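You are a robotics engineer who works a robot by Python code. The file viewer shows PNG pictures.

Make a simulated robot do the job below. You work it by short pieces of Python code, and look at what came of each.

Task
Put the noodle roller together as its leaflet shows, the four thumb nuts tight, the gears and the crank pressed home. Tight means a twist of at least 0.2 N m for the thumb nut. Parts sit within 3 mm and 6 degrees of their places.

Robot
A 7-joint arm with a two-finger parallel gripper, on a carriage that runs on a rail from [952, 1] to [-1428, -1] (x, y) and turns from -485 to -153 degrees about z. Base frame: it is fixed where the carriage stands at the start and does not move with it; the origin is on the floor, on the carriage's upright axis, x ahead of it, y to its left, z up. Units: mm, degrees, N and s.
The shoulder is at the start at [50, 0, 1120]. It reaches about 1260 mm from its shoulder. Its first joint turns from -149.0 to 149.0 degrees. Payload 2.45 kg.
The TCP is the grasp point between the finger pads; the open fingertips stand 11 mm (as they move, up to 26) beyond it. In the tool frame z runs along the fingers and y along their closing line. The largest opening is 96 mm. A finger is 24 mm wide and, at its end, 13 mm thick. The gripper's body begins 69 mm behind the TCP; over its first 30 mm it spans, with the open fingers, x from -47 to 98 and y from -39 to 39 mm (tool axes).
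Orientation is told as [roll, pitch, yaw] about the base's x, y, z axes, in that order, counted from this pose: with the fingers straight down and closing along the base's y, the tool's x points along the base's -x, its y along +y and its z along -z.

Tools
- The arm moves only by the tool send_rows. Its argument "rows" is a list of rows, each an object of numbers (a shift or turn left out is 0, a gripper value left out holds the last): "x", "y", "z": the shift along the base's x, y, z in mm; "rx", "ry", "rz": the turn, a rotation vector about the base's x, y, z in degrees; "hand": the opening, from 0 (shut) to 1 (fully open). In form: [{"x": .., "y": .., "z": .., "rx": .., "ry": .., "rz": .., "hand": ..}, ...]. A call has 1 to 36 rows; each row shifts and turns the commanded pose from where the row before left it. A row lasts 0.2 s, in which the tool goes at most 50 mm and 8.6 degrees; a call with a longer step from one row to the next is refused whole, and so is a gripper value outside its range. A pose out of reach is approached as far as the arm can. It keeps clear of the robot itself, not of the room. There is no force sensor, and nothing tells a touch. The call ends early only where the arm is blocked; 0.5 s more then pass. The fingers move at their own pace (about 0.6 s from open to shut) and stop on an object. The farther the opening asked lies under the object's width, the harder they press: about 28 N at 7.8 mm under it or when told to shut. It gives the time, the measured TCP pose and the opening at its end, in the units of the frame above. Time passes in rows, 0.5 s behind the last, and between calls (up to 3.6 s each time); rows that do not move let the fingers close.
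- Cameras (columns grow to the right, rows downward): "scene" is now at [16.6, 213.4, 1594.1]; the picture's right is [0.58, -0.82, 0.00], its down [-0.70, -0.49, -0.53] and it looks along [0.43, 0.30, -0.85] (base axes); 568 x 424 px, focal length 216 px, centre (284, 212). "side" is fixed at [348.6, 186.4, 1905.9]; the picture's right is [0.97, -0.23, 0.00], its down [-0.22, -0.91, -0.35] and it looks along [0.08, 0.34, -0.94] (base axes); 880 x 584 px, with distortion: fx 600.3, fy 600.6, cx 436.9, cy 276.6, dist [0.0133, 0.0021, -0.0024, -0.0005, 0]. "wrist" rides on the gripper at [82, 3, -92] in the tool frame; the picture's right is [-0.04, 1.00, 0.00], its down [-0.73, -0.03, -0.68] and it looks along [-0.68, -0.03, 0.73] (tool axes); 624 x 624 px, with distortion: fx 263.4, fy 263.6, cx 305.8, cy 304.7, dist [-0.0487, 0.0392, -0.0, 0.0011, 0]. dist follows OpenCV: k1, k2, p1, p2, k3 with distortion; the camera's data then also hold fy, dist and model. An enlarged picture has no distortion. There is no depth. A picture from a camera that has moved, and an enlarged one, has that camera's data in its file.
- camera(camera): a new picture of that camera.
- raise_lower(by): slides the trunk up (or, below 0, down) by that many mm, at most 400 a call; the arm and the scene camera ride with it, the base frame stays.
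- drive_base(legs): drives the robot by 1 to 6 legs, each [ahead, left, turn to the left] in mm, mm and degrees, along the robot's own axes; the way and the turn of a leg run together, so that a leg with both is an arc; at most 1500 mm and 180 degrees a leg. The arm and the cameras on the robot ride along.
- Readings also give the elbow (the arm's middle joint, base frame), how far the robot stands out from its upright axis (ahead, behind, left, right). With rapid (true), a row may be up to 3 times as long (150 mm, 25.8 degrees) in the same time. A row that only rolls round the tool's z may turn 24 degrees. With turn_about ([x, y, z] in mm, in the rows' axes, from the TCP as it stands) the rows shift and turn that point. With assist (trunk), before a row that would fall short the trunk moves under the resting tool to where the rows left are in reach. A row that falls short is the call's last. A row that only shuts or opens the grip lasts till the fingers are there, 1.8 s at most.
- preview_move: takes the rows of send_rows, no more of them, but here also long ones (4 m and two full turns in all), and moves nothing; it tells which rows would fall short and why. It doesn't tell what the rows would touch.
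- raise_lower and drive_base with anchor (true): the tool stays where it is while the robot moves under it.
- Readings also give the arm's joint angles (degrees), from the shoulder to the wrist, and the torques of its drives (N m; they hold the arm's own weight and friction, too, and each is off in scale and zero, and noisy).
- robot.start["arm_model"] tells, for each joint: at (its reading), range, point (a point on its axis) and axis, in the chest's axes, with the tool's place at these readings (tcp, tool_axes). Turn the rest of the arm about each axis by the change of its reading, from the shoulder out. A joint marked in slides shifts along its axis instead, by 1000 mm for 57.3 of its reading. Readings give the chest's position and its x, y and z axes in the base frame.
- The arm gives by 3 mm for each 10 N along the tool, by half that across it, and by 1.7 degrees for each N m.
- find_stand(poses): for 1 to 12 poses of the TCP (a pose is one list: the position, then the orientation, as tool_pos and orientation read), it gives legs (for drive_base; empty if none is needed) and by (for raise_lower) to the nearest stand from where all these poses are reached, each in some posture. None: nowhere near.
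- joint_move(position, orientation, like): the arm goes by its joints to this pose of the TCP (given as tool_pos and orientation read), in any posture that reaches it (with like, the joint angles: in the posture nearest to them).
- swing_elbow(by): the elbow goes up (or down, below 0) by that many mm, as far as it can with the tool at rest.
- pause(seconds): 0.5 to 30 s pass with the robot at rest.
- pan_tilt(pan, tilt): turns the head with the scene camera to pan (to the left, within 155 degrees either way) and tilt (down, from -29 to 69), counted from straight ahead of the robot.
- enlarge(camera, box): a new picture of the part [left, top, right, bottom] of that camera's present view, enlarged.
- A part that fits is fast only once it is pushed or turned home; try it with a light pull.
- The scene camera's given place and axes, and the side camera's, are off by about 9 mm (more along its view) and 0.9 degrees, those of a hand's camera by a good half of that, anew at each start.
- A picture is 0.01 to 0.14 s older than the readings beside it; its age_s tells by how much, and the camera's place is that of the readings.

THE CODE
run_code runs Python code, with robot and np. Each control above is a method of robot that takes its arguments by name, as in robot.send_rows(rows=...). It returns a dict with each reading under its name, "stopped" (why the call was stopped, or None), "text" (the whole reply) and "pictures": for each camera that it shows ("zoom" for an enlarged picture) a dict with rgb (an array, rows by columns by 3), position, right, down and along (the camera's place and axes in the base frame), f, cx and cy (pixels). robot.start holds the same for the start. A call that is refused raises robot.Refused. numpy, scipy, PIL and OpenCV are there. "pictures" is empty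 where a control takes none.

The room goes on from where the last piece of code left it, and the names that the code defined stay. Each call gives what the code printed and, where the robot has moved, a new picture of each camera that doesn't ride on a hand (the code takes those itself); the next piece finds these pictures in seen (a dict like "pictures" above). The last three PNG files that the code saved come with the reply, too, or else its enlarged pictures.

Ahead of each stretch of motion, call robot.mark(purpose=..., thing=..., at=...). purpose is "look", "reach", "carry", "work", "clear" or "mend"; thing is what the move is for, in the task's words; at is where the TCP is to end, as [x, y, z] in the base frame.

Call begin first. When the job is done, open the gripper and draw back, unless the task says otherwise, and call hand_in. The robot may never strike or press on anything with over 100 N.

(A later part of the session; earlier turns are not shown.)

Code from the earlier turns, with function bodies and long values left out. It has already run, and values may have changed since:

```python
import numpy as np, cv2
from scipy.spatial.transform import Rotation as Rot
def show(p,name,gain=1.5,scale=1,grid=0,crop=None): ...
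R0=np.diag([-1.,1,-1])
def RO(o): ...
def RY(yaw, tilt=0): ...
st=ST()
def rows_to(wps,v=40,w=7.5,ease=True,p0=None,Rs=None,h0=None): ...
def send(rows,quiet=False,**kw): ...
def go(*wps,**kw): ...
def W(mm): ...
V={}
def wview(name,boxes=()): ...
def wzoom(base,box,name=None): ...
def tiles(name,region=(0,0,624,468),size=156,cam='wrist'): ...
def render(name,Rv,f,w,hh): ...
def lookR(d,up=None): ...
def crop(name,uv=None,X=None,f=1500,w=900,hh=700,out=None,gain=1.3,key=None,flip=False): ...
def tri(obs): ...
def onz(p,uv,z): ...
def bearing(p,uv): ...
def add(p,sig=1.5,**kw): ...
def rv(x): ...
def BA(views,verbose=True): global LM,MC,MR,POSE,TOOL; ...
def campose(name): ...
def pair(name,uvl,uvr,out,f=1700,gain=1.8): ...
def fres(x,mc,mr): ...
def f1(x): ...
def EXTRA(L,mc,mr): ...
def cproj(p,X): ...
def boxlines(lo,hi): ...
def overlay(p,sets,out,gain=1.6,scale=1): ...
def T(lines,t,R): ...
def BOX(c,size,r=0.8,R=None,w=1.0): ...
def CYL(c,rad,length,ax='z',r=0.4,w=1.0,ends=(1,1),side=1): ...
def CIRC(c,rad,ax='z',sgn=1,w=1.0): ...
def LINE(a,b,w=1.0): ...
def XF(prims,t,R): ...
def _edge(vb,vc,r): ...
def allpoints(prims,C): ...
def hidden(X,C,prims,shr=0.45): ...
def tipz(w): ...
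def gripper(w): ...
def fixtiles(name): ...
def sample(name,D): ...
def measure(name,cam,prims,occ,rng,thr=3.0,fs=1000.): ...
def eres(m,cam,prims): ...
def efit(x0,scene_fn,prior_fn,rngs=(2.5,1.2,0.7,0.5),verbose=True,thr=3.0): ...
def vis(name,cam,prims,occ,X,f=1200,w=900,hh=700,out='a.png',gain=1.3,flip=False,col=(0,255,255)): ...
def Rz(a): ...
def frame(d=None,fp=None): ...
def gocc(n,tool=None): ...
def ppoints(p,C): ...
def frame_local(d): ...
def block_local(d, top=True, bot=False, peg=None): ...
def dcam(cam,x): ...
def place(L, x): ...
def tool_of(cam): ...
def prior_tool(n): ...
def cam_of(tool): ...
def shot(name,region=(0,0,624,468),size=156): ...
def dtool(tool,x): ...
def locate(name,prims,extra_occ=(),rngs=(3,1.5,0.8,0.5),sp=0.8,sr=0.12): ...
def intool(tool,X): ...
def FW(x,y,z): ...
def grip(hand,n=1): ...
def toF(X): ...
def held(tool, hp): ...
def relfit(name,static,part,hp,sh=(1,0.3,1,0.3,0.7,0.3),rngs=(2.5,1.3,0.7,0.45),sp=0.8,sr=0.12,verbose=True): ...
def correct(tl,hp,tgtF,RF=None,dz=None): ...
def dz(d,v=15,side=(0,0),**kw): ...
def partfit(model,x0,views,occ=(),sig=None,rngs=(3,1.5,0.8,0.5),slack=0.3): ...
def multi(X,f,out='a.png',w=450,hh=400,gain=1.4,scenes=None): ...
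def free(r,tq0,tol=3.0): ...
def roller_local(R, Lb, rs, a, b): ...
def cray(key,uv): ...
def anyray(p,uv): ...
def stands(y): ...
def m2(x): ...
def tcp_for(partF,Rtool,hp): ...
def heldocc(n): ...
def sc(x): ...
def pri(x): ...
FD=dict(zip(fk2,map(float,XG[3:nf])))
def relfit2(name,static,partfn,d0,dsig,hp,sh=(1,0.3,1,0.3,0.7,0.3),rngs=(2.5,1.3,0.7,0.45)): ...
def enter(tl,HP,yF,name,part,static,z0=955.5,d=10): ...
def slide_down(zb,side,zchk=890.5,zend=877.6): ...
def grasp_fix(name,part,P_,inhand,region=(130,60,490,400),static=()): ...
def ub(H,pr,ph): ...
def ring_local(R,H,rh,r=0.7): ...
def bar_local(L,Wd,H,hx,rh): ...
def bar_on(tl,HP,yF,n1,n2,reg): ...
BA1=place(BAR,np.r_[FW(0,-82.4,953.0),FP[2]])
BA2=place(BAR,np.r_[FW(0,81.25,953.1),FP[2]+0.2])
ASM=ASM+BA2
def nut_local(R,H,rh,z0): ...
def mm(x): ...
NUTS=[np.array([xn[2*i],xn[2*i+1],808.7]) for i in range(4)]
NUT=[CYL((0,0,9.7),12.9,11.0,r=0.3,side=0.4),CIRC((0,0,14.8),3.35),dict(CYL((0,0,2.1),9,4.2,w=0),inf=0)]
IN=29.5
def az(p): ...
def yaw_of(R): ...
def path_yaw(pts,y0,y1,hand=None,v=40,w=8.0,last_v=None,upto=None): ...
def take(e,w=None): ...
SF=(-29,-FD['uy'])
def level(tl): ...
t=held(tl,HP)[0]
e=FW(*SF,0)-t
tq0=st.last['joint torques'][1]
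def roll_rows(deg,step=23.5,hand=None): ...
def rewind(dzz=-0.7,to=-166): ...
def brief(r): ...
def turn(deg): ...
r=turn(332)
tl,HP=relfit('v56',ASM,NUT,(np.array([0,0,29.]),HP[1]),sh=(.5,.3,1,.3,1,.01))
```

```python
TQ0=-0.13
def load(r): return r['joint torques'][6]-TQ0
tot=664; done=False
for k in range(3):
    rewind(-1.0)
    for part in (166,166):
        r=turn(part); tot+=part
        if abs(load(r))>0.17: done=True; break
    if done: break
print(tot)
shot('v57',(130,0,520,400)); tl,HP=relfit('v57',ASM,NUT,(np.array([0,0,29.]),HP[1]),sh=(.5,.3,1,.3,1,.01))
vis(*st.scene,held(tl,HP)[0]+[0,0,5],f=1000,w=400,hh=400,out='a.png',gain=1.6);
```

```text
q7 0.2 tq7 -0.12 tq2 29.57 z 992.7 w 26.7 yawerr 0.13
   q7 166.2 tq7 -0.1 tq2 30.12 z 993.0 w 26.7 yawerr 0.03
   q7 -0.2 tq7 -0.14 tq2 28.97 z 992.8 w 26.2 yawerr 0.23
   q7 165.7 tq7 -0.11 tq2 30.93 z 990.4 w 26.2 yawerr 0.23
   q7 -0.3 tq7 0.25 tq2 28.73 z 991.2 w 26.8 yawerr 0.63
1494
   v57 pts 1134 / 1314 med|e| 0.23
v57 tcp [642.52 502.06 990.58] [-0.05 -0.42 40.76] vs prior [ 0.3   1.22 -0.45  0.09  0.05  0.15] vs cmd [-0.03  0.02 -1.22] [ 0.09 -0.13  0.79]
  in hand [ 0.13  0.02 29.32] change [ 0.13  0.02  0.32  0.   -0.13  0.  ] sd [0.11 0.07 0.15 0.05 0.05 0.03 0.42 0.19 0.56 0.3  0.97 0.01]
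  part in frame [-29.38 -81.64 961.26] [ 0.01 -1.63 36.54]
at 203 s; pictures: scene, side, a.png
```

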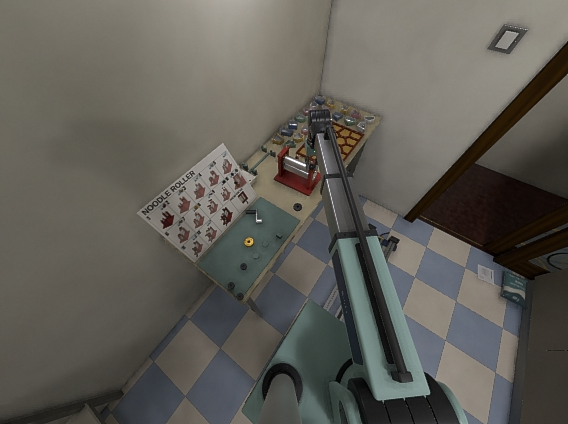

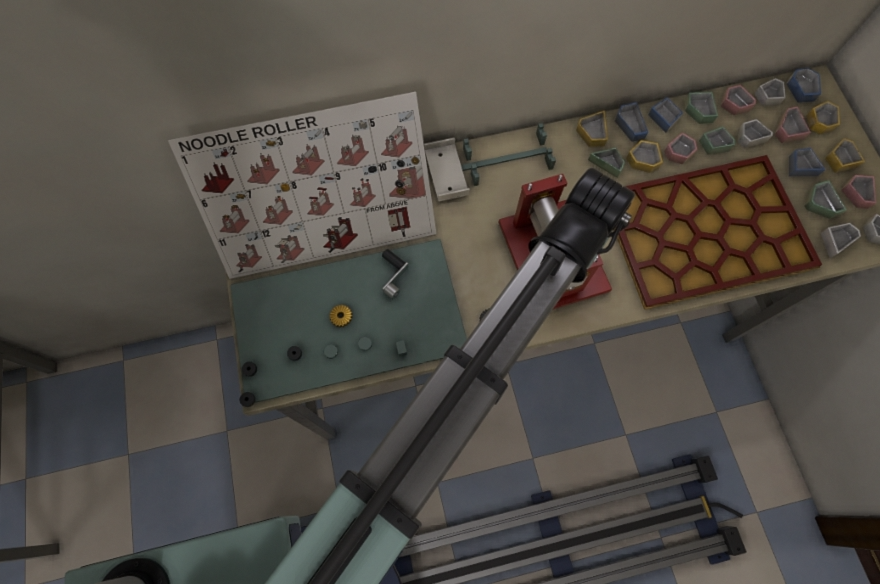

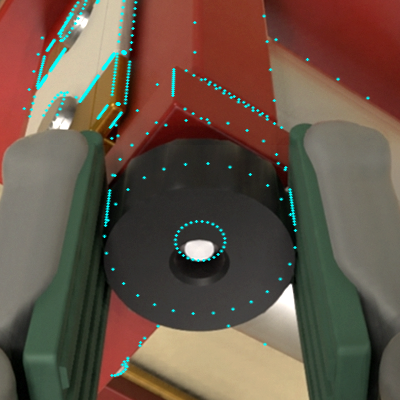

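```python
def nut_z(name,SF,z0,static=None):
    static=ASM if static is None else static
    occ=[dict(p,w=0) for p in XF(NUT,FW(*SF,z0+0.5),np.eye(3))]
    locate(name,static,occ,rngs=(2,1,0.6))
    x=partfit(lambda x:XF(NUT,FW(SF[0]+x[0],SF[1]+x[1],x[2]),np.eye(3)),[0,0,z0],[name],sig=[.15,.15,3],rngs=(2.5,1.2,0.6),slack=0.05)
    print('nut bottom',x[2].round(2),'in hand',(TOOL[name][0][2]-x[2]).round(1)); return x[2]
for n,z in(('v54',968),('v55',967),('v56',966),('v57',964)): nut_z(n,SF,z)
vis('v57',POSE['v57'],st.scenes[0][2]+BA1,gocc('v57'),FW(*SF,972),f=1500,w=700,hh=600,out='a.png',gain=1.8);
```

```text
v54 pts 609 / 794 med|e| 0.20
v54 tcp [642.96 501.82 996.94] [  -0.11    0.29 -154.  ] vs prior [ 0.78  0.04 -0.03 -0.05 -0.05  0.05] sd [0.11 0.12 0.35 0.07 0.08 0.06] vs cmd [ 0.41 -0.23  1.44] [ 0.08  0.01 -0.17]
   v54 pts 61 / 64 med|e| 0.09
fit [ -0.     0.02 968.24] sd [0.14 0.1  0.24] slack [ 0. -0. -0.]
nut bottom 968.24 in hand 28.7
   v55 pts 614 / 663 med|e| 0.17
v55 tcp [642.79 502.27 995.88] [   0.26    0.21 -125.85] vs prior [ 0.35  1.16 -0.    0.08 -0.08 -0.06] sd [0.08 0.14 0.22 0.08 0.05 0.06] vs cmd [0.24 0.22 0.38] [-0.13 -0.11 -0.02]
   v55 pts 61 / 62 med|e| 0.15
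fit [ -0.06   0.06 967.29] sd [0.12 0.13 0.24] slack [ 0. -0. -0.]
nut bottom 967.29 in hand 28.6
   v56 pts 614 / 665 med|e| 0.17
v56 tcp [642.14 501.33 994.29] [   0.16    0.04 -125.6 ] vs prior [ 0.98 -0.01  0.41  0.04 -0.06 -0.08] sd [0.07 0.14 0.21 0.08 0.05 0.06] vs cmd [-0.41 -0.71 -0.51] [-0.21  0.07  0.14]
   v56 pts 74 / 80 med|e| 0.17
fit [ -0.08   0.08 966.4 ] sd [0.12 0.13 0.24] slack [ 0. -0. -0.]
nut bottom 966.4 in hand 27.9
   v57 pts 1108 / 1233 med|e| 0.25
v57 tcp [642.49 502.06 990.58] [-0.05 -0.42 40.76] vs prior [ 0.27  1.21 -0.45  0.09  0.05  0.15] sd [0.11 0.07 0.16 0.05 0.05 0.03] vs cmd [-0.06  0.01 -1.22] [ 0.09 -0.13  0.79]
   v57 pts 75 / 80 med|e| 0.18
fit [ -0.01   0.04 964.37] sd [0.13 0.12 0.22] slack [ 0. -0. -0.]
nut bottom 964.37 in hand 26.2
at 203 s; pictures: a.png
```

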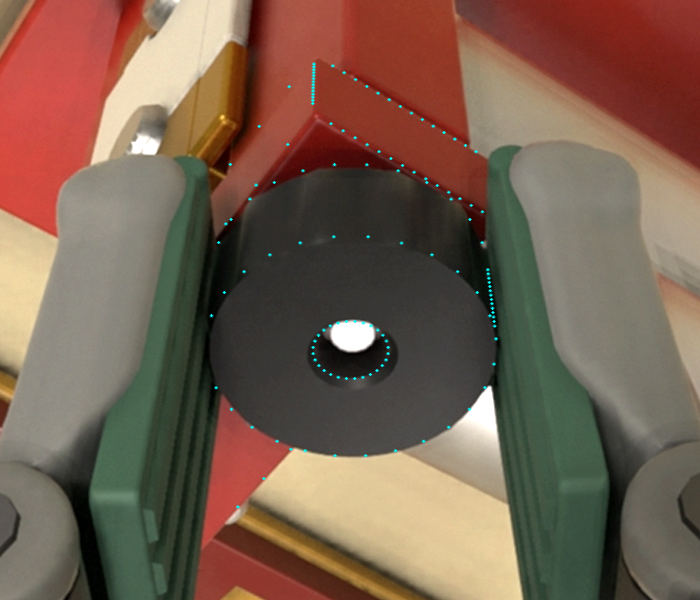

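```python
def fetch_nut(k,label,name,yaw_from,yaw_to):
    g=NUTS[k]+[0,0,IN]-[1.0,-0.2,0]
    robot.mark(purpose='reach',thing=label,at=list(map(float,g)))
    p0=st.p.copy(); d=(g-p0)[:2]; d=np.r_[d/np.linalg.norm(d),0]
    send(path_yaw([p0+[0,0,24],p0+d*30+[0,0,34],g-d*70+[0,0,100],g+[0,0,55],g+[0,0,19]],yaw_from,yaw_to,hand=W(40),last_v=22,upto=4))
    tl,e=grasp_fix(name,NUT,np.r_[NUTS[k],0],(0,0,IN))
    vis(name,POSE[name],place(NUT,np.r_[NUTS[k],0]),gocc(name),NUTS[k]+[0,0,12],f=900,w=600,hh=400,out='a.png',gain=2)
    return e
robot.mark(purpose='clear',thing='first thumb nut',at=list(map(float,FW(*SF,1020))))
grip(W(36))
ASM=ASM+XF(NUT,FW(*SF,964.3),np.eye(3))
e=fetch_nut(1,'second thumb nut','v58',yaw_of(st.R),120)
```

```text
t 203.3 pos [641.6, 499.5, 991.3] ori [0.0, -0.5, 40.0] w 35.6 | err [-0.9 -2.5 -0.5] [ 0.18 -0.16  0.03] | q [-40.3, 90.5, 9.0, 9.0, -0.1, -90.1, 0.4] tq [1.67, 28.74, 1.12, 0.32, -0.27, 0.0, -0.08] chest z 1201.1
t 207.2 pos [150.9, 505.6, 856.6] ori [-0.3, 0.1, 120.1] w 40.5 | err [ 1.5 -0.8 -0.6] [ 0.06 -0.31  0.1 ] | q [-78.9, 76.1, 2.0, 2.0, -0.2, -76.0, -41.0] tq [2.29, 17.51, -6.42, -6.33, -0.17, 0.06, -0.12] chest z 1201.2
   v58 pts 92 / 97 med|e| 0.13
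v58 tcp [150.58 506.18 857.23] [ -0.29   0.11 120.11] vs prior [ 0.54  0.07  0.38 -0.   -0.   -0.  ] sd [0.24 0.43 0.66 0.12 0.12 0.12] vs cmd [ 1.18 -0.25  0.03] [ 0.05 -0.31  0.11]
in tool [-0.23  0.37 48.53]
at 207 s; pictures: scene, side, a.png
```

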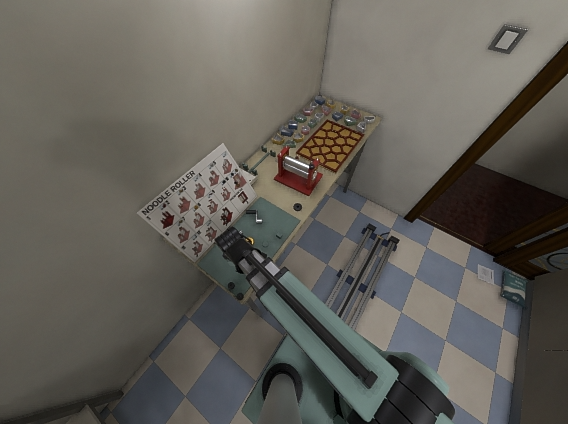

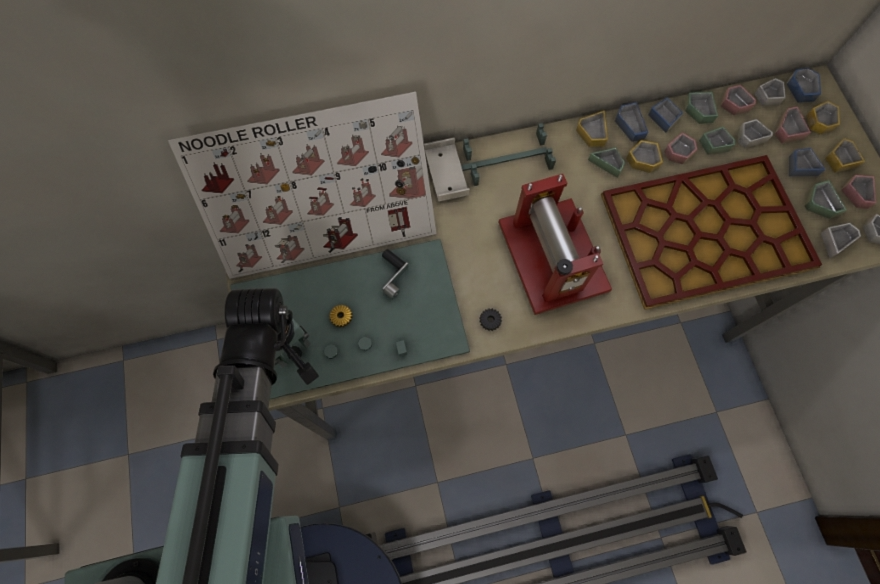

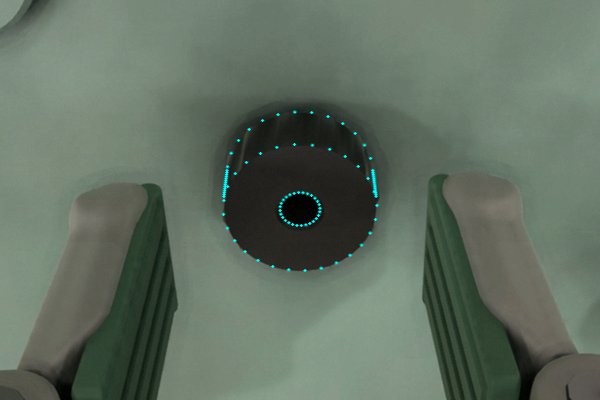

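```python
def bring_nut(e,SF,label,name,yaw_from):
    take(e,35)
    HP=(np.array([0,0,IN]),R0.T.copy())
    tgt=FW(*SF,980+IN)-[0.4,-0.3,0]; Y0=az(tgt)+166
    robot.mark(purpose='carry',thing=label,at=list(map(float,FW(*SF,997))))
    p0=st.p.copy(); d=(tgt-p0)[:2]; L=np.linalg.norm(d); d=np.r_[d/L,0]
    a=p0+d*130; a[2]=975; b=tgt-d*125; b[2]=1028
    send(path_yaw([p0+[0,0,45],a,b,tgt-d*8+[0,0,16],tgt],yaw_from,Y0,last_v=15,upto=4))
    shot(name,(0,0,624,420))
    tl,HP=relfit(name,ASM,NUT,HP,sh=(1,.3,.7,.3,.5,.01))
    vis(*st.scene,held(tl,HP)[0]+[0,0,0],f=600,w=800,hh=550,out='a.png',gain=1.6)
    return tl,HP
SF=(29,-FD['uy'])
tl,HP=bring_nut(e,SF,'second thumb nut','v59',120)
```

```text
t 208.9 pos [149.0, 505.0, 839.1] ori [-0.3, 0.0, 120.1] w 26.1 | err [-0.1 -1.4  0.9] [ 0.15 -0.26  0.1 ] | q [-79.0, 74.1, 2.1, 2.1, -0.2, -74.0, -41.0] tq [1.35, 18.1, -7.72, -7.86, -0.29, 0.01, -0.07] chest z 1201.1
t 213.0 pos [700.8, 504.2, 1007.4] ori [0.0, -0.2, -155.8] w 26.1 | err [ 0.4 -2.4 -2.1] [-0.08  0.18  0.36] | q [-37.8, 91.6, 10.4, 10.4, 0.1, -91.8, -166.4] tq [1.62, 30.41, 0.66, 0.81, -0.24, 0.04, -0.14] chest z 1201.1
   v59 pts 1314 / 1483 med|e| 0.18
v59 tcp [ 700.93  505.13 1008.07] [  -0.03   -0.19 -155.79] vs prior [ 0.27  0.67  0.81 -0.01  0.    0.03] vs cmd [ 0.51 -1.43 -1.43] [-0.05  0.18  0.37]
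  in hand [-0.21 -0.25 29.69] change [-0.21 -0.25  0.19 -0.09 -0.07 -0.  ] sd [0.1  0.09 0.12 0.04 0.04 0.03 0.41 0.11 0.48 0.29 0.46 0.01]
  part in frame [ 28.65 -82.79 978.38] [   0.06   -0.25 -160.01]
at 213 s; pictures: scene, side, a.png
```

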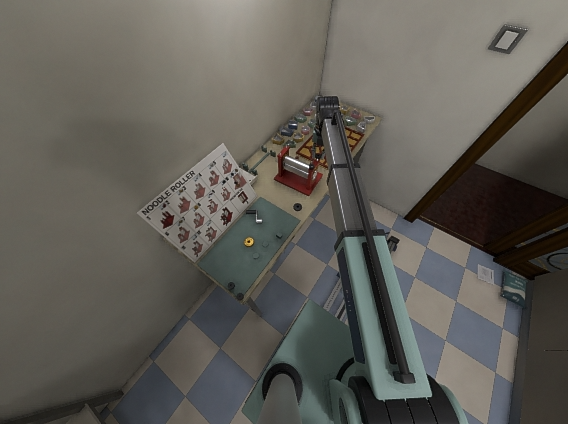

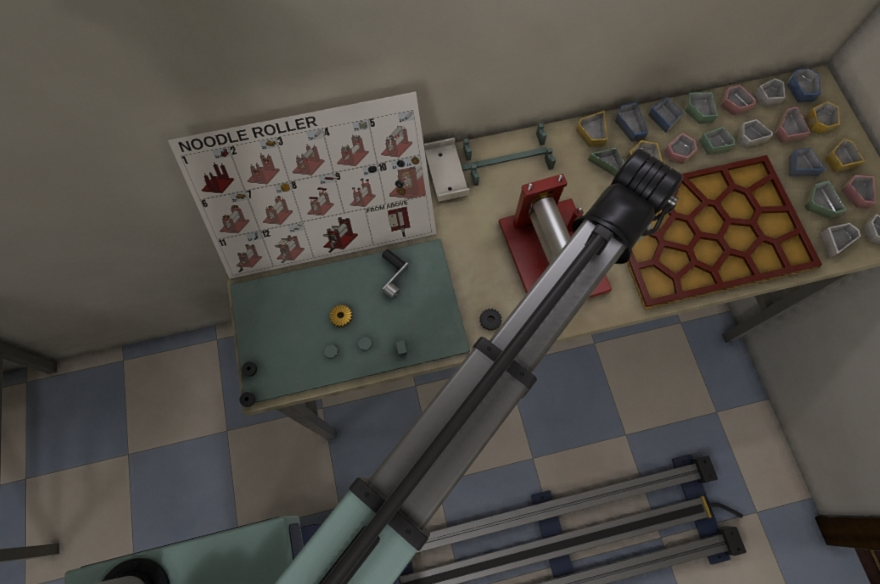

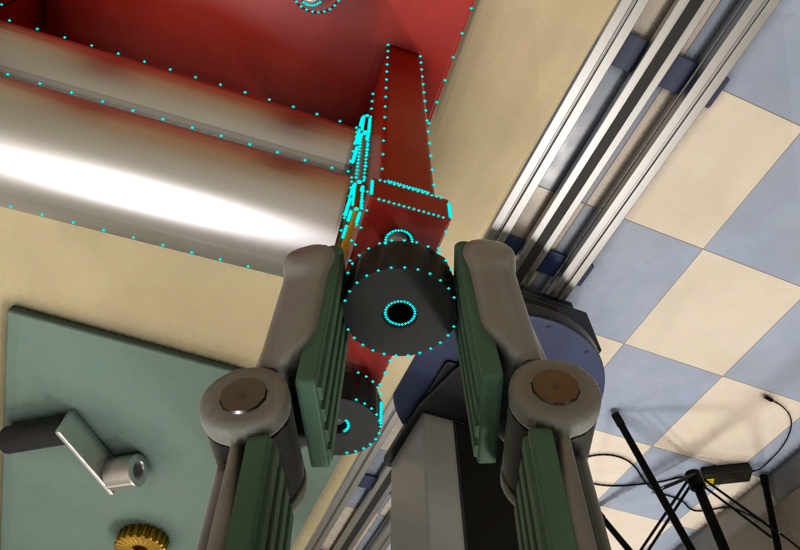

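```python
def set_nut(tl,HP,SF,label,n1,n2):
    t=held(tl,HP)[0]; e=FW(*SF,0)-t; e[2]=0
    r=go((st.p+e+[0,0,977.3-t[2]],level(tl)@st.R,None,2.5),(st.p+e+[0,0,967.0-t[2]],None,None,4),ease=False)
    shot(n1,(130,0,520,400)); z1=nut_z(n1,SF,968.2)
    if abs(z1-968.2)>0.9: print('not on the thread as expected'); return False
    robot.mark(purpose='work',thing=label,at=list(map(float,FW(*SF,993.8))))
    turn(166-st.last['joint angles'][6])
    shot(n2,(130,0,520,400)); z2=nut_z(n2,SF,967.3)
    return z1-z2>0.45
def run_nut(SF,n3):
    ih=TOOL[list(TOOL)[-1]][0][2]; tot=332
    for k in range(3):
        rewind(0.2 if k==0 else -0.9); r=turn(332); tot+=332
        if load(r)>0.25: break
    if load(r)<=0.25:
        rewind(-0.7,to=-70); r=turn(185); tot+=185
        if load(r)<0.3: r=turn(48); tot+=48
    print('total',tot,'load',round(load(r),2))
    shot(n3,(130,0,520,400)); z=nut_z(n3,SF,964.4)
    vis(n3,POSE[n3],st.scenes[0][2]+BA1+BA2,gocc(n3),FW(*SF,972),f=1100,w=500,hh=450,out='a.png',gain=1.8)
    return z
ok=set_nut(tl,HP,SF,'second thumb nut','v60','v61')
if ok: zn=run_nut(SF,'v62')
else: show(V[list(V)[-1]],'a.png')
```

```text
t 214.1 pos [701.0, 505.3, 998.4] ori [-0.2, 0.2, -155.8] w 26.1 | err [ 0.3 -2.3  0.3] [0.21 0.08 0.36] | q [-37.8, 90.9, 10.4, 10.4, 0.2, -90.6, -166.3] tq [0.01, 28.44, 1.2, 0.71, -0.23, 0.0, -0.12] chest z 1201.2
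   v60 pts 688 / 765 med|e| 0.19
v60 tcp [701.5  506.35 998.41] [  -0.1     0.29 -155.75] vs prior [ 1.06  1.19  0.46 -0.04 -0.13  0.08] sd [0.18 0.11 0.16 0.05 0.08 0.05] vs cmd [ 0.81 -1.22  0.28] [ 0.16 -0.05  0.41]
   v60 pts 61 / 64 med|e| 0.07
fit [ -0.01   0.01 968.3 ] sd [0.14 0.09 0.23] slack [ 0. -0. -0.]
nut bottom 968.3 in hand 30.1
   q7 165.8 tq7 -0.08 tq2 30.61 z 996.9 w 26.1 yawerr 0.66
   v61 pts 492 / 586 med|e| 0.23
v61 tcp [700.9  506.98 997.18] [   0.29    0.02 -127.96] vs prior [ 0.56  0.99  0.19 -0.11 -0.15 -0.14] sd [0.18 0.17 0.26 0.07 0.07 0.06] vs cmd [ 0.21 -0.59 -0.94] [-0.22 -0.06  0.5 ]
   v61 pts 64 / 64 med|e| 0.17
fit [ -0.1    0.1  967.27] sd [0.13 0.13 0.24] slack [ 0. -0.  0.]
nut bottom 967.27 in hand 29.9
   q7 166.4 tq7 -0.17 tq2 33.77 z 995.6 w 26.5 yawerr 0.16
   q7 165.8 tq7 -0.06 tq2 34.34 z 995.1 w 26.9 yawerr 0.26
   q7 166.0 tq7 -0.04 tq2 30.33 z 994.2 w 26.9 yawerr 0.26
   q7 114.9 tq7 -0.01 tq2 31.05 z 994.3 w 26.9 yawerr 0.66
   q7 162.2 tq7 0.34 tq2 30.32 z 993.7 w 26.3 yawerr 1.16
total 1561 load 0.47
   v62 pts 470 / 593 med|e| 0.18
v62 tcp [700.53 506.76 993.21] [   0.06   -0.21 -124.3 ] vs prior [ 0.34  0.43 -0.55  0.02  0.05 -0.01] sd [0.17 0.18 0.34 0.08 0.08 0.08] vs cmd [-0.16 -0.82 -2.62] [-0.26  0.25  1.16]
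   v62 pts 76 / 79 med|e| 0.22
fit [ -0.06   0.05 964.  ] sd [0.12 0.13 0.25] slack [ 0. -0.  0.]
nut bottom 964.0 in hand 29.2
at 250 s; pictures: scene, side, a.png
```

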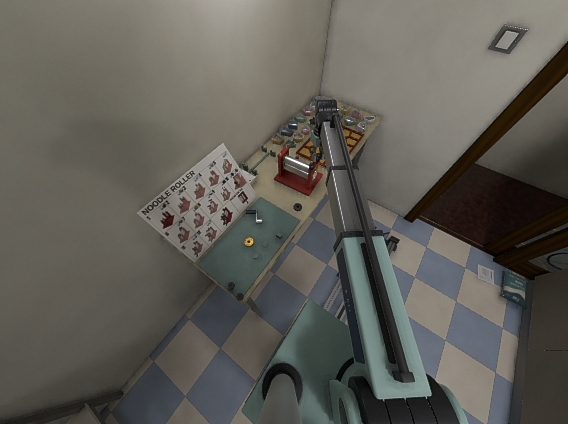

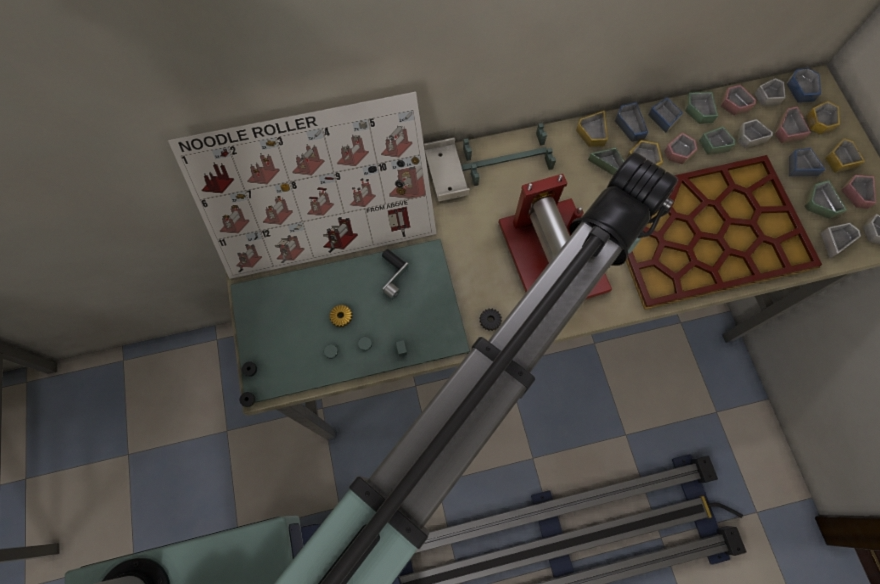

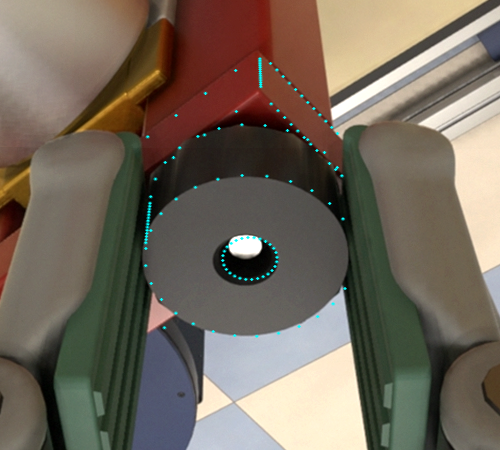

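```python
robot.mark(purpose='clear',thing='second thumb nut',at=list(map(float,FW(*SF,1015))))
grip(W(36))
ASM=ASM+XF(NUT,FW(*SF,964.0),np.eye(3))
SF=(-29,-FD['uy'])
g=FW(*SF,964.2+30)-[0.1,-0.5,-0.7]
robot.mark(purpose='reach',thing='first thumb nut',at=list(map(float,g)))
p0=st.p.copy(); y0=yaw_of(st.R)
send(path_yaw([p0+[0,0,18],g+[0,0,20],g],y0,y0+75,hand=W(36),v=14,w=8.4))
shot('v63',(130,0,520,400)); nut_z('v63',SF,964.3,static=[p for p in ASM[:-6]]+ASM[-3:]); d=intool(TOOL['v63'],FW(*SF,964.2)); print(d)
robot.mark(purpose='work',thing='first thumb nut',at=list(map(float,g)))
e=TOOL['v63'][1]@(d*[1,1,0])
if np.linalg.norm(e)>0.5: send([dict(x=float(e[0]),y=float(e[1]))],quiet=True)
brief(grip(0))
for i in range(3):
    r=turn(23.5)
    if load(r)>0.42: break
show(V['v63'],'a.png')
```

```text
t 251.1 pos [700.5, 505.7, 993.6] ori [0.2, -0.1, -124.9] w 35.9 | err [-0.2 -1.9 -2.2] [-0.25  0.07  0.56] | q [-38.0, 90.7, 10.4, 10.4, -0.2, -90.7, 162.9] tq [1.56, 30.64, 0.56, 0.89, -0.17, -0.02, -0.1] chest z 1201.1
t 253.6 pos [641.9, 501.0, 994.3] ori [0.0, -0.3, -50.2] w 35.9 | err [-1.  -1.5 -0.6] [-0.23 -0.19  0.26] | q [-40.4, 90.7, 9.0, 9.0, -0.3, -90.7, 90.5] tq [1.22, 28.51, 1.07, 0.82, -0.24, 0.06, -0.17] chest z 1201.1
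   v63 pts 593 / 625 med|e| 0.14
v63 tcp [641.77 501.72 994.4 ] [  0.05  -0.22 -50.07] vs prior [0.41 0.53 0.32 0.07 0.05 0.08] sd [0.12 0.13 0.2  0.06 0.05 0.05] vs cmd [-1.1  -0.77 -0.5 ] [-0.14 -0.18  0.39]
   v63 pts 94 / 96 med|e| 0.16
fit [ -0.01  -0.01 964.1 ] sd [0.11 0.13 0.22] slack [0. 0. 0.]
nut bottom 964.1 in hand 30.3
[-0.44907492  1.06947128 30.20133286]
t 254.7 pos [642.9, 503.4, 995.1] ori [0.1, -0.3, -50.2] w 26.3 | err [-1.1  0.6  0.2] [-0.17 -0.27  0.26] | q [-40.4, 90.7, 9.1, 9.1, -0.3, -90.6, 90.6] tq [1.53, 28.58, 1.21, 1.04, -0.23, -0.06, -0.12] chest z 1201.1
   q7 90.6 tq7 -0.12 tq2 28.58 z 995.1 w 26.3 yawerr 0.26
   q7 113.4 tq7 0.16 tq2 29.03 z 994.9 w 26.9 yawerr 0.76
   q7 136.6 tq7 0.37 tq2 28.25 z 994.4 w 25.9 yawerr 1.16
at 256 s; pictures: scene, side, a.png
```

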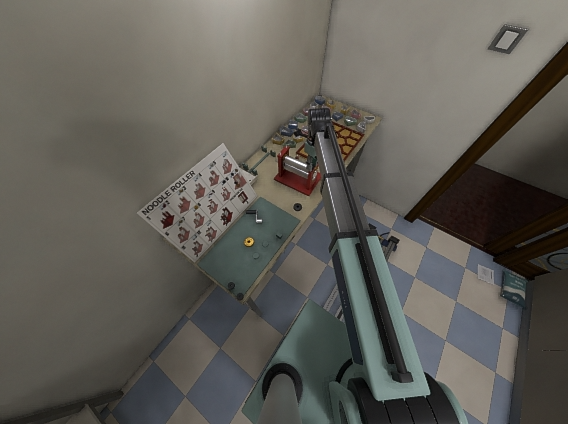

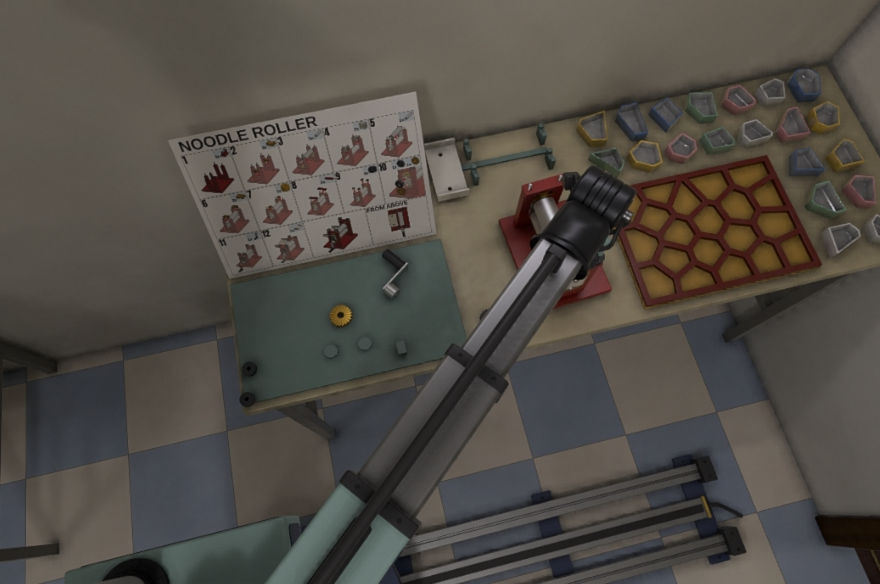

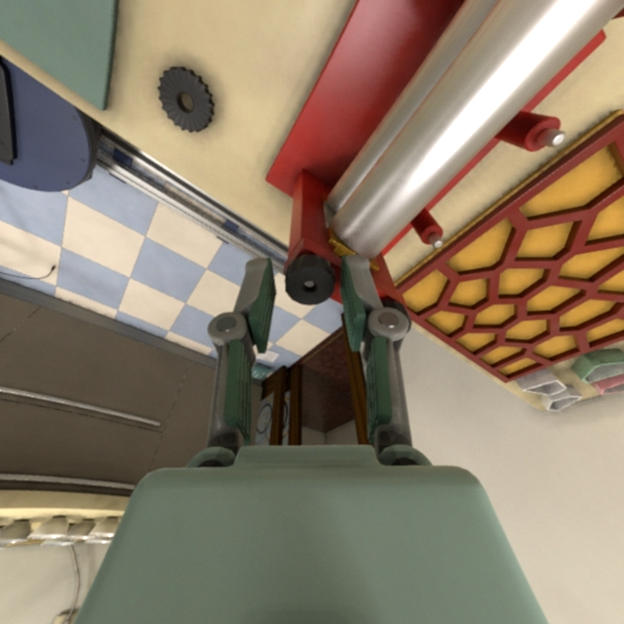

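```python
robot.mark(purpose='clear',thing='first thumb nut',at=list(map(float,FW(*SF,1020))))
grip(W(36))
e=fetch_nut(2,'third thumb nut','v64',yaw_of(st.R),70)
```

```text
t 257.1 pos [642.2, 501.7, 994.4] ori [-0.1, 0.1, -97.1] w 36.0 | err [-1.8 -1.1 -0.5] [0.11 0.09 0.36] | q [-40.3, 90.7, 9.1, 9.1, 0.0, -90.7, 137.3] tq [1.98, 28.88, 0.83, 0.34, -0.2, -0.03, -0.13] chest z 1201.1
t 262.5 pos [62.5, 495.7, 856.4] ori [-0.3, 0.0, 70.4] w 40.1 | err [-1.9 -0.7 -0.8] [-0.1  -0.28  0.4 ] | q [-88.6, 75.4, 1.5, 1.5, -0.3, -75.4, 18.2] tq [2.19, 16.48, -6.98, -7.09, -0.21, -0.07, -0.17] chest z 1201.1
   v64 pts 91 / 97 med|e| 0.08
v64 tcp [ 64.39 495.52 856.02] [-0.26 -0.   70.42] vs prior [ 1.56 -0.36 -0.19 -0.01 -0.01 -0.  ] sd [0.19 0.41 0.62 0.12 0.12 0.12] vs cmd [-0.06 -0.85 -1.18] [-0.08 -0.25  0.42]
in tool [-0.96 -0.56 47.32]
at 262 s; pictures: scene, side, a.png
```

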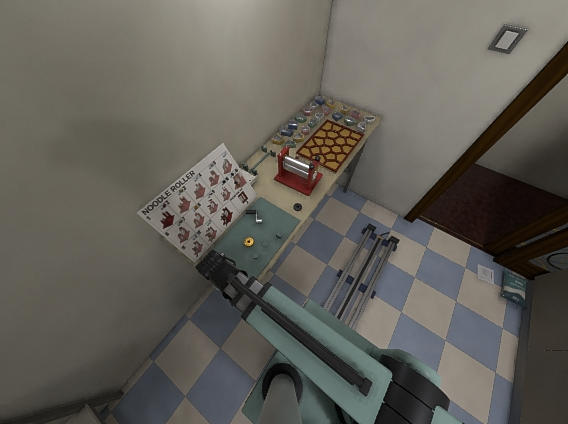

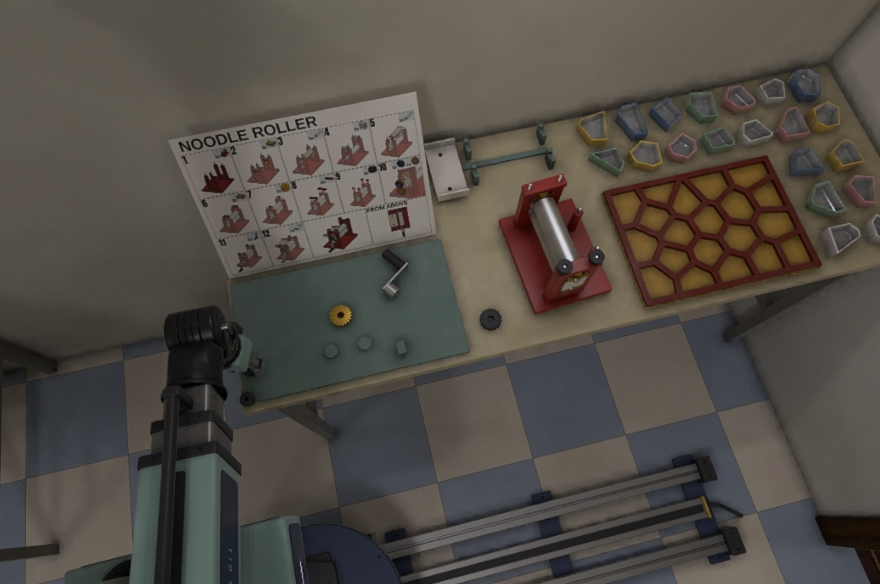

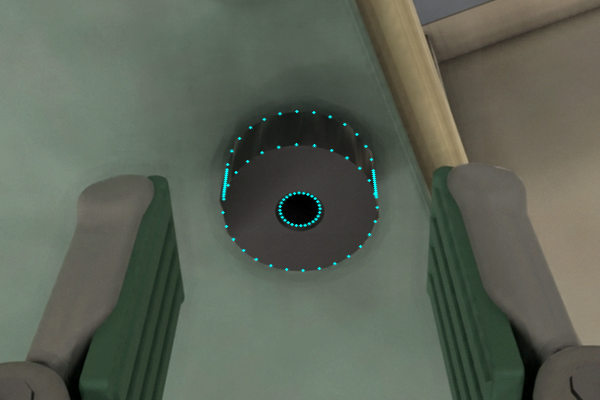

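```python
SF=(-29,FD['uy'])
tl,HP=bring_nut(e,SF,'third thumb nut','v65',70)
```

```text
t 264.3 pos [64.1, 495.5, 837.7] ori [-0.2, -0.1, 70.4] w 26.0 | err [-1.3 -1.6 -1.7] [ 0.03 -0.22  0.4 ] | q [-88.5, 73.5, 1.6, 1.6, -0.3, -73.5, 18.2] tq [1.74, 16.92, -7.81, -7.52, -0.22, 0.0, -0.12] chest z 1201.1
t 269.0 pos [630.7, 665.6, 1006.9] ori [-0.2, -0.1, -144.7] w 26.0 | err [ 0.2  0.1 -2.6] [0.11 0.2  0.48] | q [-48.8, 91.5, 12.1, 12.1, 0.2, -91.6, -166.4] tq [1.79, 32.83, 1.16, 0.76, -0.17, -0.1, -0.16] chest z 1201.1
   v65 pts 1758 / 1960 med|e| 0.18
v65 tcp [ 630.7   665.13 1007.35] [  -0.12   -0.14 -144.71] vs prior [ 0.5  -0.53  0.11 -0.08  0.02 -0.03] vs cmd [ 0.17 -0.32 -2.15] [0.02 0.18 0.47]
  in hand [-0.24 -0.15 29.5 ] change [-0.24 -0.15 -0.   -0.05 -0.1  -0.  ] sd [0.06 0.06 0.1  0.03 0.03 0.02 0.4  0.1  0.46 0.29 0.46 0.01]
  part in frame [-29.6   81.82 977.86] [  -0.07   -0.24 -148.93]
at 269 s; pictures: scene, side, a.png
```

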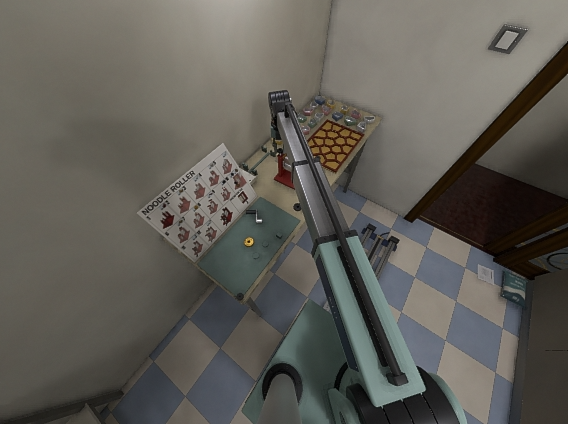

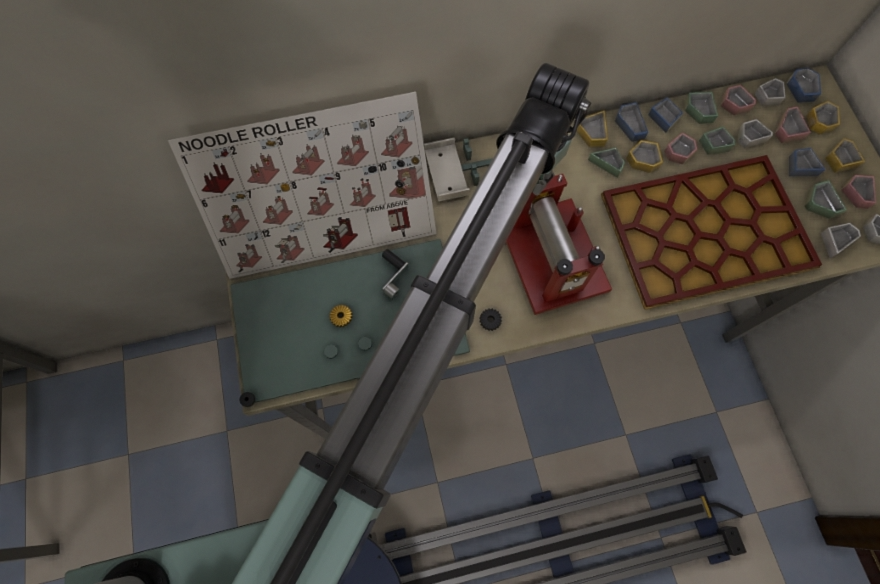

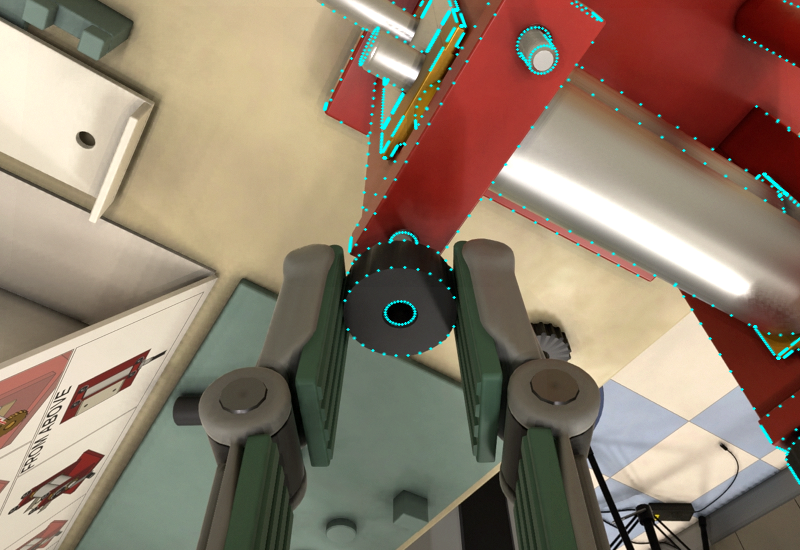

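```python
def run_nut(SF,n3):
    tot=332
    for k in range(3):
        rewind(0.0 if k==0 else -0.9); r=turn(332); tot+=332
        if load(r)>0.3: break
    if load(r)<=0.3:
        rewind(-0.7,to=-135); r=turn(205); tot+=205
        while load(r)<0.4 and r['joint angles'][6]<146: r=turn(23.5); tot+=23.5
    print('total',tot,'load',round(load(r),2))
    shot(n3,(0,0,624,420)); z=nut_z(n3,SF,964.2)
    vis(n3,POSE[n3],st.scenes[0][2]+BA1+BA2,gocc(n3),FW(*SF,972),f=1100,w=500,hh=450,out='a.png',gain=1.8)
    return z
ok=set_nut(tl,HP,SF,'third thumb nut','v66','v67')
if ok: zn=run_nut(SF,'v68')
else: show(V[list(V)[-1]],'a.png')
```

```text
t 270.3 pos [630.8, 664.9, 997.1] ori [-0.2, 0.0, -144.7] w 26.0 | err [-0.3 -0.6 -1.5] [0.18 0.3  0.48] | q [-48.8, 90.8, 12.1, 12.1, 0.2, -90.8, -166.4] tq [0.78, 29.7, -1.34, -2.18, -0.56, -0.49, -0.08] chest z 1201.2
   v66 pts 1385 / 1527 med|e| 0.17
v66 tcp [631.28 665.19 997.43] [  -0.12   -0.02 -144.77] vs prior [ 0.67  0.44  0.08 -0.06 -0.04 -0.04] sd [0.06 0.06 0.1  0.04 0.03 0.02] vs cmd [ 0.15 -0.29 -1.22] [0.1  0.27 0.41]
   v66 pts 61 / 62 med|e| 0.08
fit [ -0.01   0.03 967.76] sd [0.13 0.11 0.23] slack [ 0. -0.  0.]
nut bottom 967.76 in hand 29.7
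   q7 166.2 tq7 -0.09 tq2 35.75 z 996.5 w 26.0 yawerr 0.08
   v67 pts 1300 / 1464 med|e| 0.22
v67 tcp [630.96 665.35 996.21] [  -0.01   -0.09 -117.45] vs prior [ 0.72  0.04 -0.51 -0.08 -0.2   0.  ] sd [0.07 0.06 0.11 0.03 0.04 0.02] vs cmd [-0.17 -0.13 -2.43] [-0.06  0.23  0.12]
   v67 pts 64 / 64 med|e| 0.11
fit [ -0.1    0.08 966.65] sd [0.11 0.13 0.23] slack [ 0. -0.  0.]
nut bottom 966.65 in hand 29.6
   q7 165.9 tq7 -0.11 tq2 37.18 z 996.4 w 26.9 yawerr 0.48
   q7 165.8 tq7 -0.16 tq2 37.73 z 994.3 w 26.9 yawerr 0.48
   q7 166.0 tq7 -0.13 tq2 32.7 z 994.8 w 26.9 yawerr 0.58
   q7 69.3 tq7 0.14 tq2 32.07 z 995.3 w 26.8 yawerr 1.38
   q7 93.0 tq7 0.35 tq2 32.21 z 994.8 w 25.8 yawerr 1.08
total 1556.5 load 0.48
   v68 pts 1006 / 1068 med|e| 0.18
v68 tcp [631.73 665.15 994.51] [  0.16  -0.44 -44.05] vs prior [-0.21  0.73 -0.68 -0.05  0.07  0.05] sd [0.1  0.07 0.15 0.04 0.04 0.02] vs cmd [ 0.6  -0.33 -1.64] [-0.18 -0.25  1.13]
   v68 pts 73 / 78 med|e| 0.23
fit [  0.1    0.09 964.06] sd [0.13 0.13 0.25] slack [-0. -0.  0.]
nut bottom 964.06 in hand 30.4
at 308 s; pictures: scene, side, a.png
```

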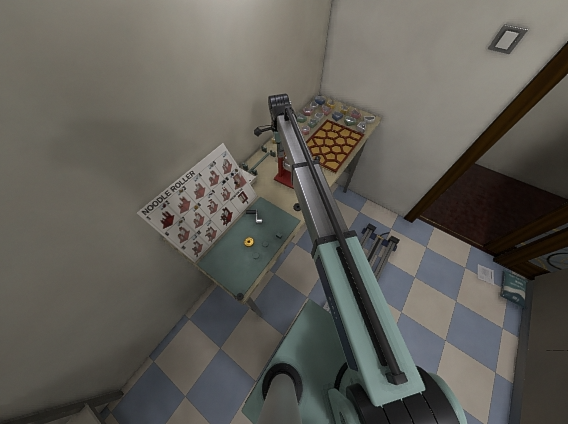

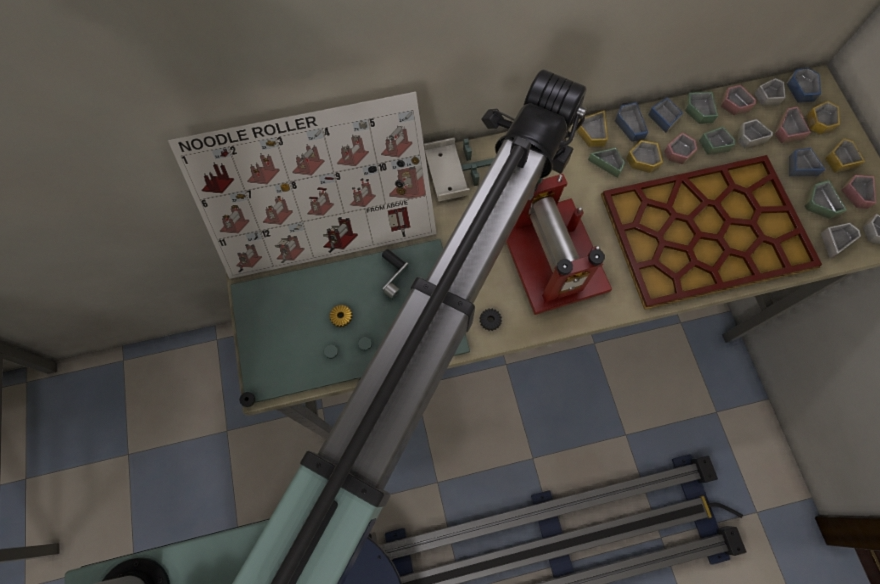

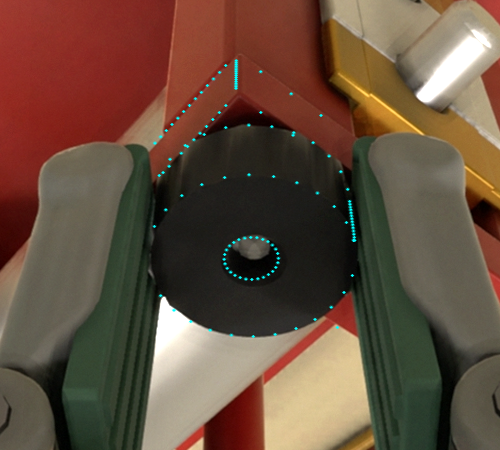

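```python
robot.mark(purpose='clear',thing='third thumb nut',at=list(map(float,FW(*SF,1020))))
grip(W(36))
ASM=ASM+XF(NUT,FW(*SF,964.0),np.eye(3))
g=NUTS[3]+[0,0,IN]-[0,-0.7,-1]
p0=st.p.copy(); d=(g-p0)[:2]; d=np.r_[d/np.linalg.norm(d),0]
rows=path_yaw([p0+[0,0,24],p0+d*30+[0,0,34],g+[70,50,100],g+[4,18,55],g+[0,7,19]],yaw_of(st.R),90,hand=W(40),last_v=22,upto=4)
pv=robot.preview_move(rows=rows)['text']; print(pv)
if pv.startswith('every'):
    robot.mark(purpose='reach',thing='fourth thumb nut',at=list(map(float,g)))
    send(rows)
    tl,e=grasp_fix('v69',NUT,np.r_[NUTS[3],0],(0,0,IN))
    vis('v69',POSE['v69'],place(NUT,np.r_[NUTS[3],0]),gocc('v69'),NUTS[3]+[0,0,12],f=900,w=600,hh=400,out='a.png',gain=2)
    print(robot.preview_move(rows=rows_to([(st.p+e*[1,1,0.6],None,None),(st.p+e,None,None)],v=10))['text'])
```

```text
t 308.7 pos [631.7, 663.3, 993.5] ori [0.3, -0.5, -44.7] w 36.7 | err [ 0.6 -2.2 -2.6] [-0.13 -0.38  0.48] | q [-48.9, 90.6, 12.1, 12.1, -0.4, -90.4, 93.7] tq [2.33, 32.42, 1.18, 0.46, -0.16, 0.0, -0.14] chest z 1201.1
would fall short: row 19 (row 19: joint 3, 4 at its end (1 is at the shoulder); short by 11.0 mm and 0.0 degrees; the last pose is in reach with the trunk moved by -300.0 mm; with assist the robot looks for a place from which the rows are in reach)
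at 309 s; pictures: scene, side
```

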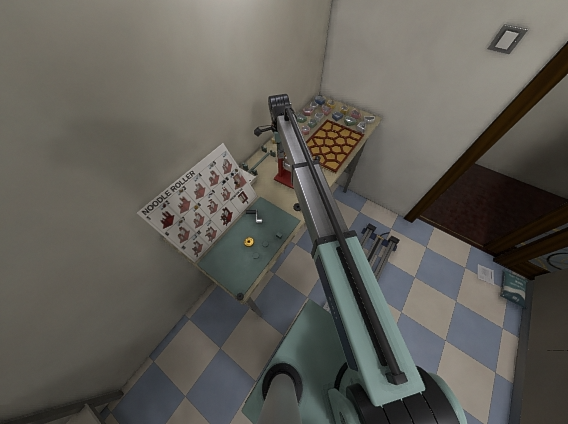

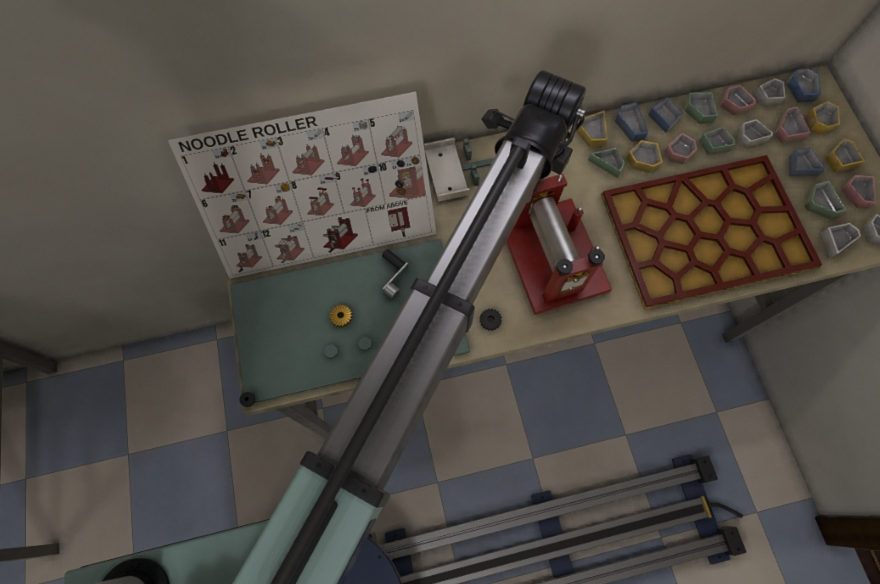

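```python
def pv1(p,R):
    return robot.preview_move(rows=rows_to([(p,R,None)],v=400,w=60,ease=False))['text']
for dy,dzz in [(0,0),(0,-2),(3,0),(7,19),(12,19),(18,19),(18,55),(30,55)]:
    print(dy,dzz,pv1(g+[0,dy,dzz],RY(90))[:150])
P_=np.cumsum([[q['x'],q['y'],q['z']] for q in rows],0)+st.p; print((P_-g)[15:].round(0), len(rows))
```

```text
0 0 would fall short: row 3 (row 3: joint 3, 4 at its end (1 is at the shoulder); short by 12.0 mm and 3.0 degrees; the last pose is in reach with the tru
0 -2 would fall short: row 3 (row 3: joint 3, 4 at its end (1 is at the shoulder); short by 12.0 mm and 3.0 degrees; the last pose is in reach with the tru
3 0 every row is in reach
7 19 would fall short: row 3 (row 3: joint 3, 4 at its end (1 is at the shoulder); short by 8.0 mm and 2.0 degrees; the last pose is in reach with the trun
12 19 every row is in reach
18 19 every row is in reach
18 55 every row is in reach
30 55 every row is in reach
[[53. 42. 89.]
 [24. 28. 69.]
 [ 3. 16. 49.]
 [ 1. 10. 28.]
 [ 0.  7. 19.]] 20
at 309 s; pictures: scene, side
```

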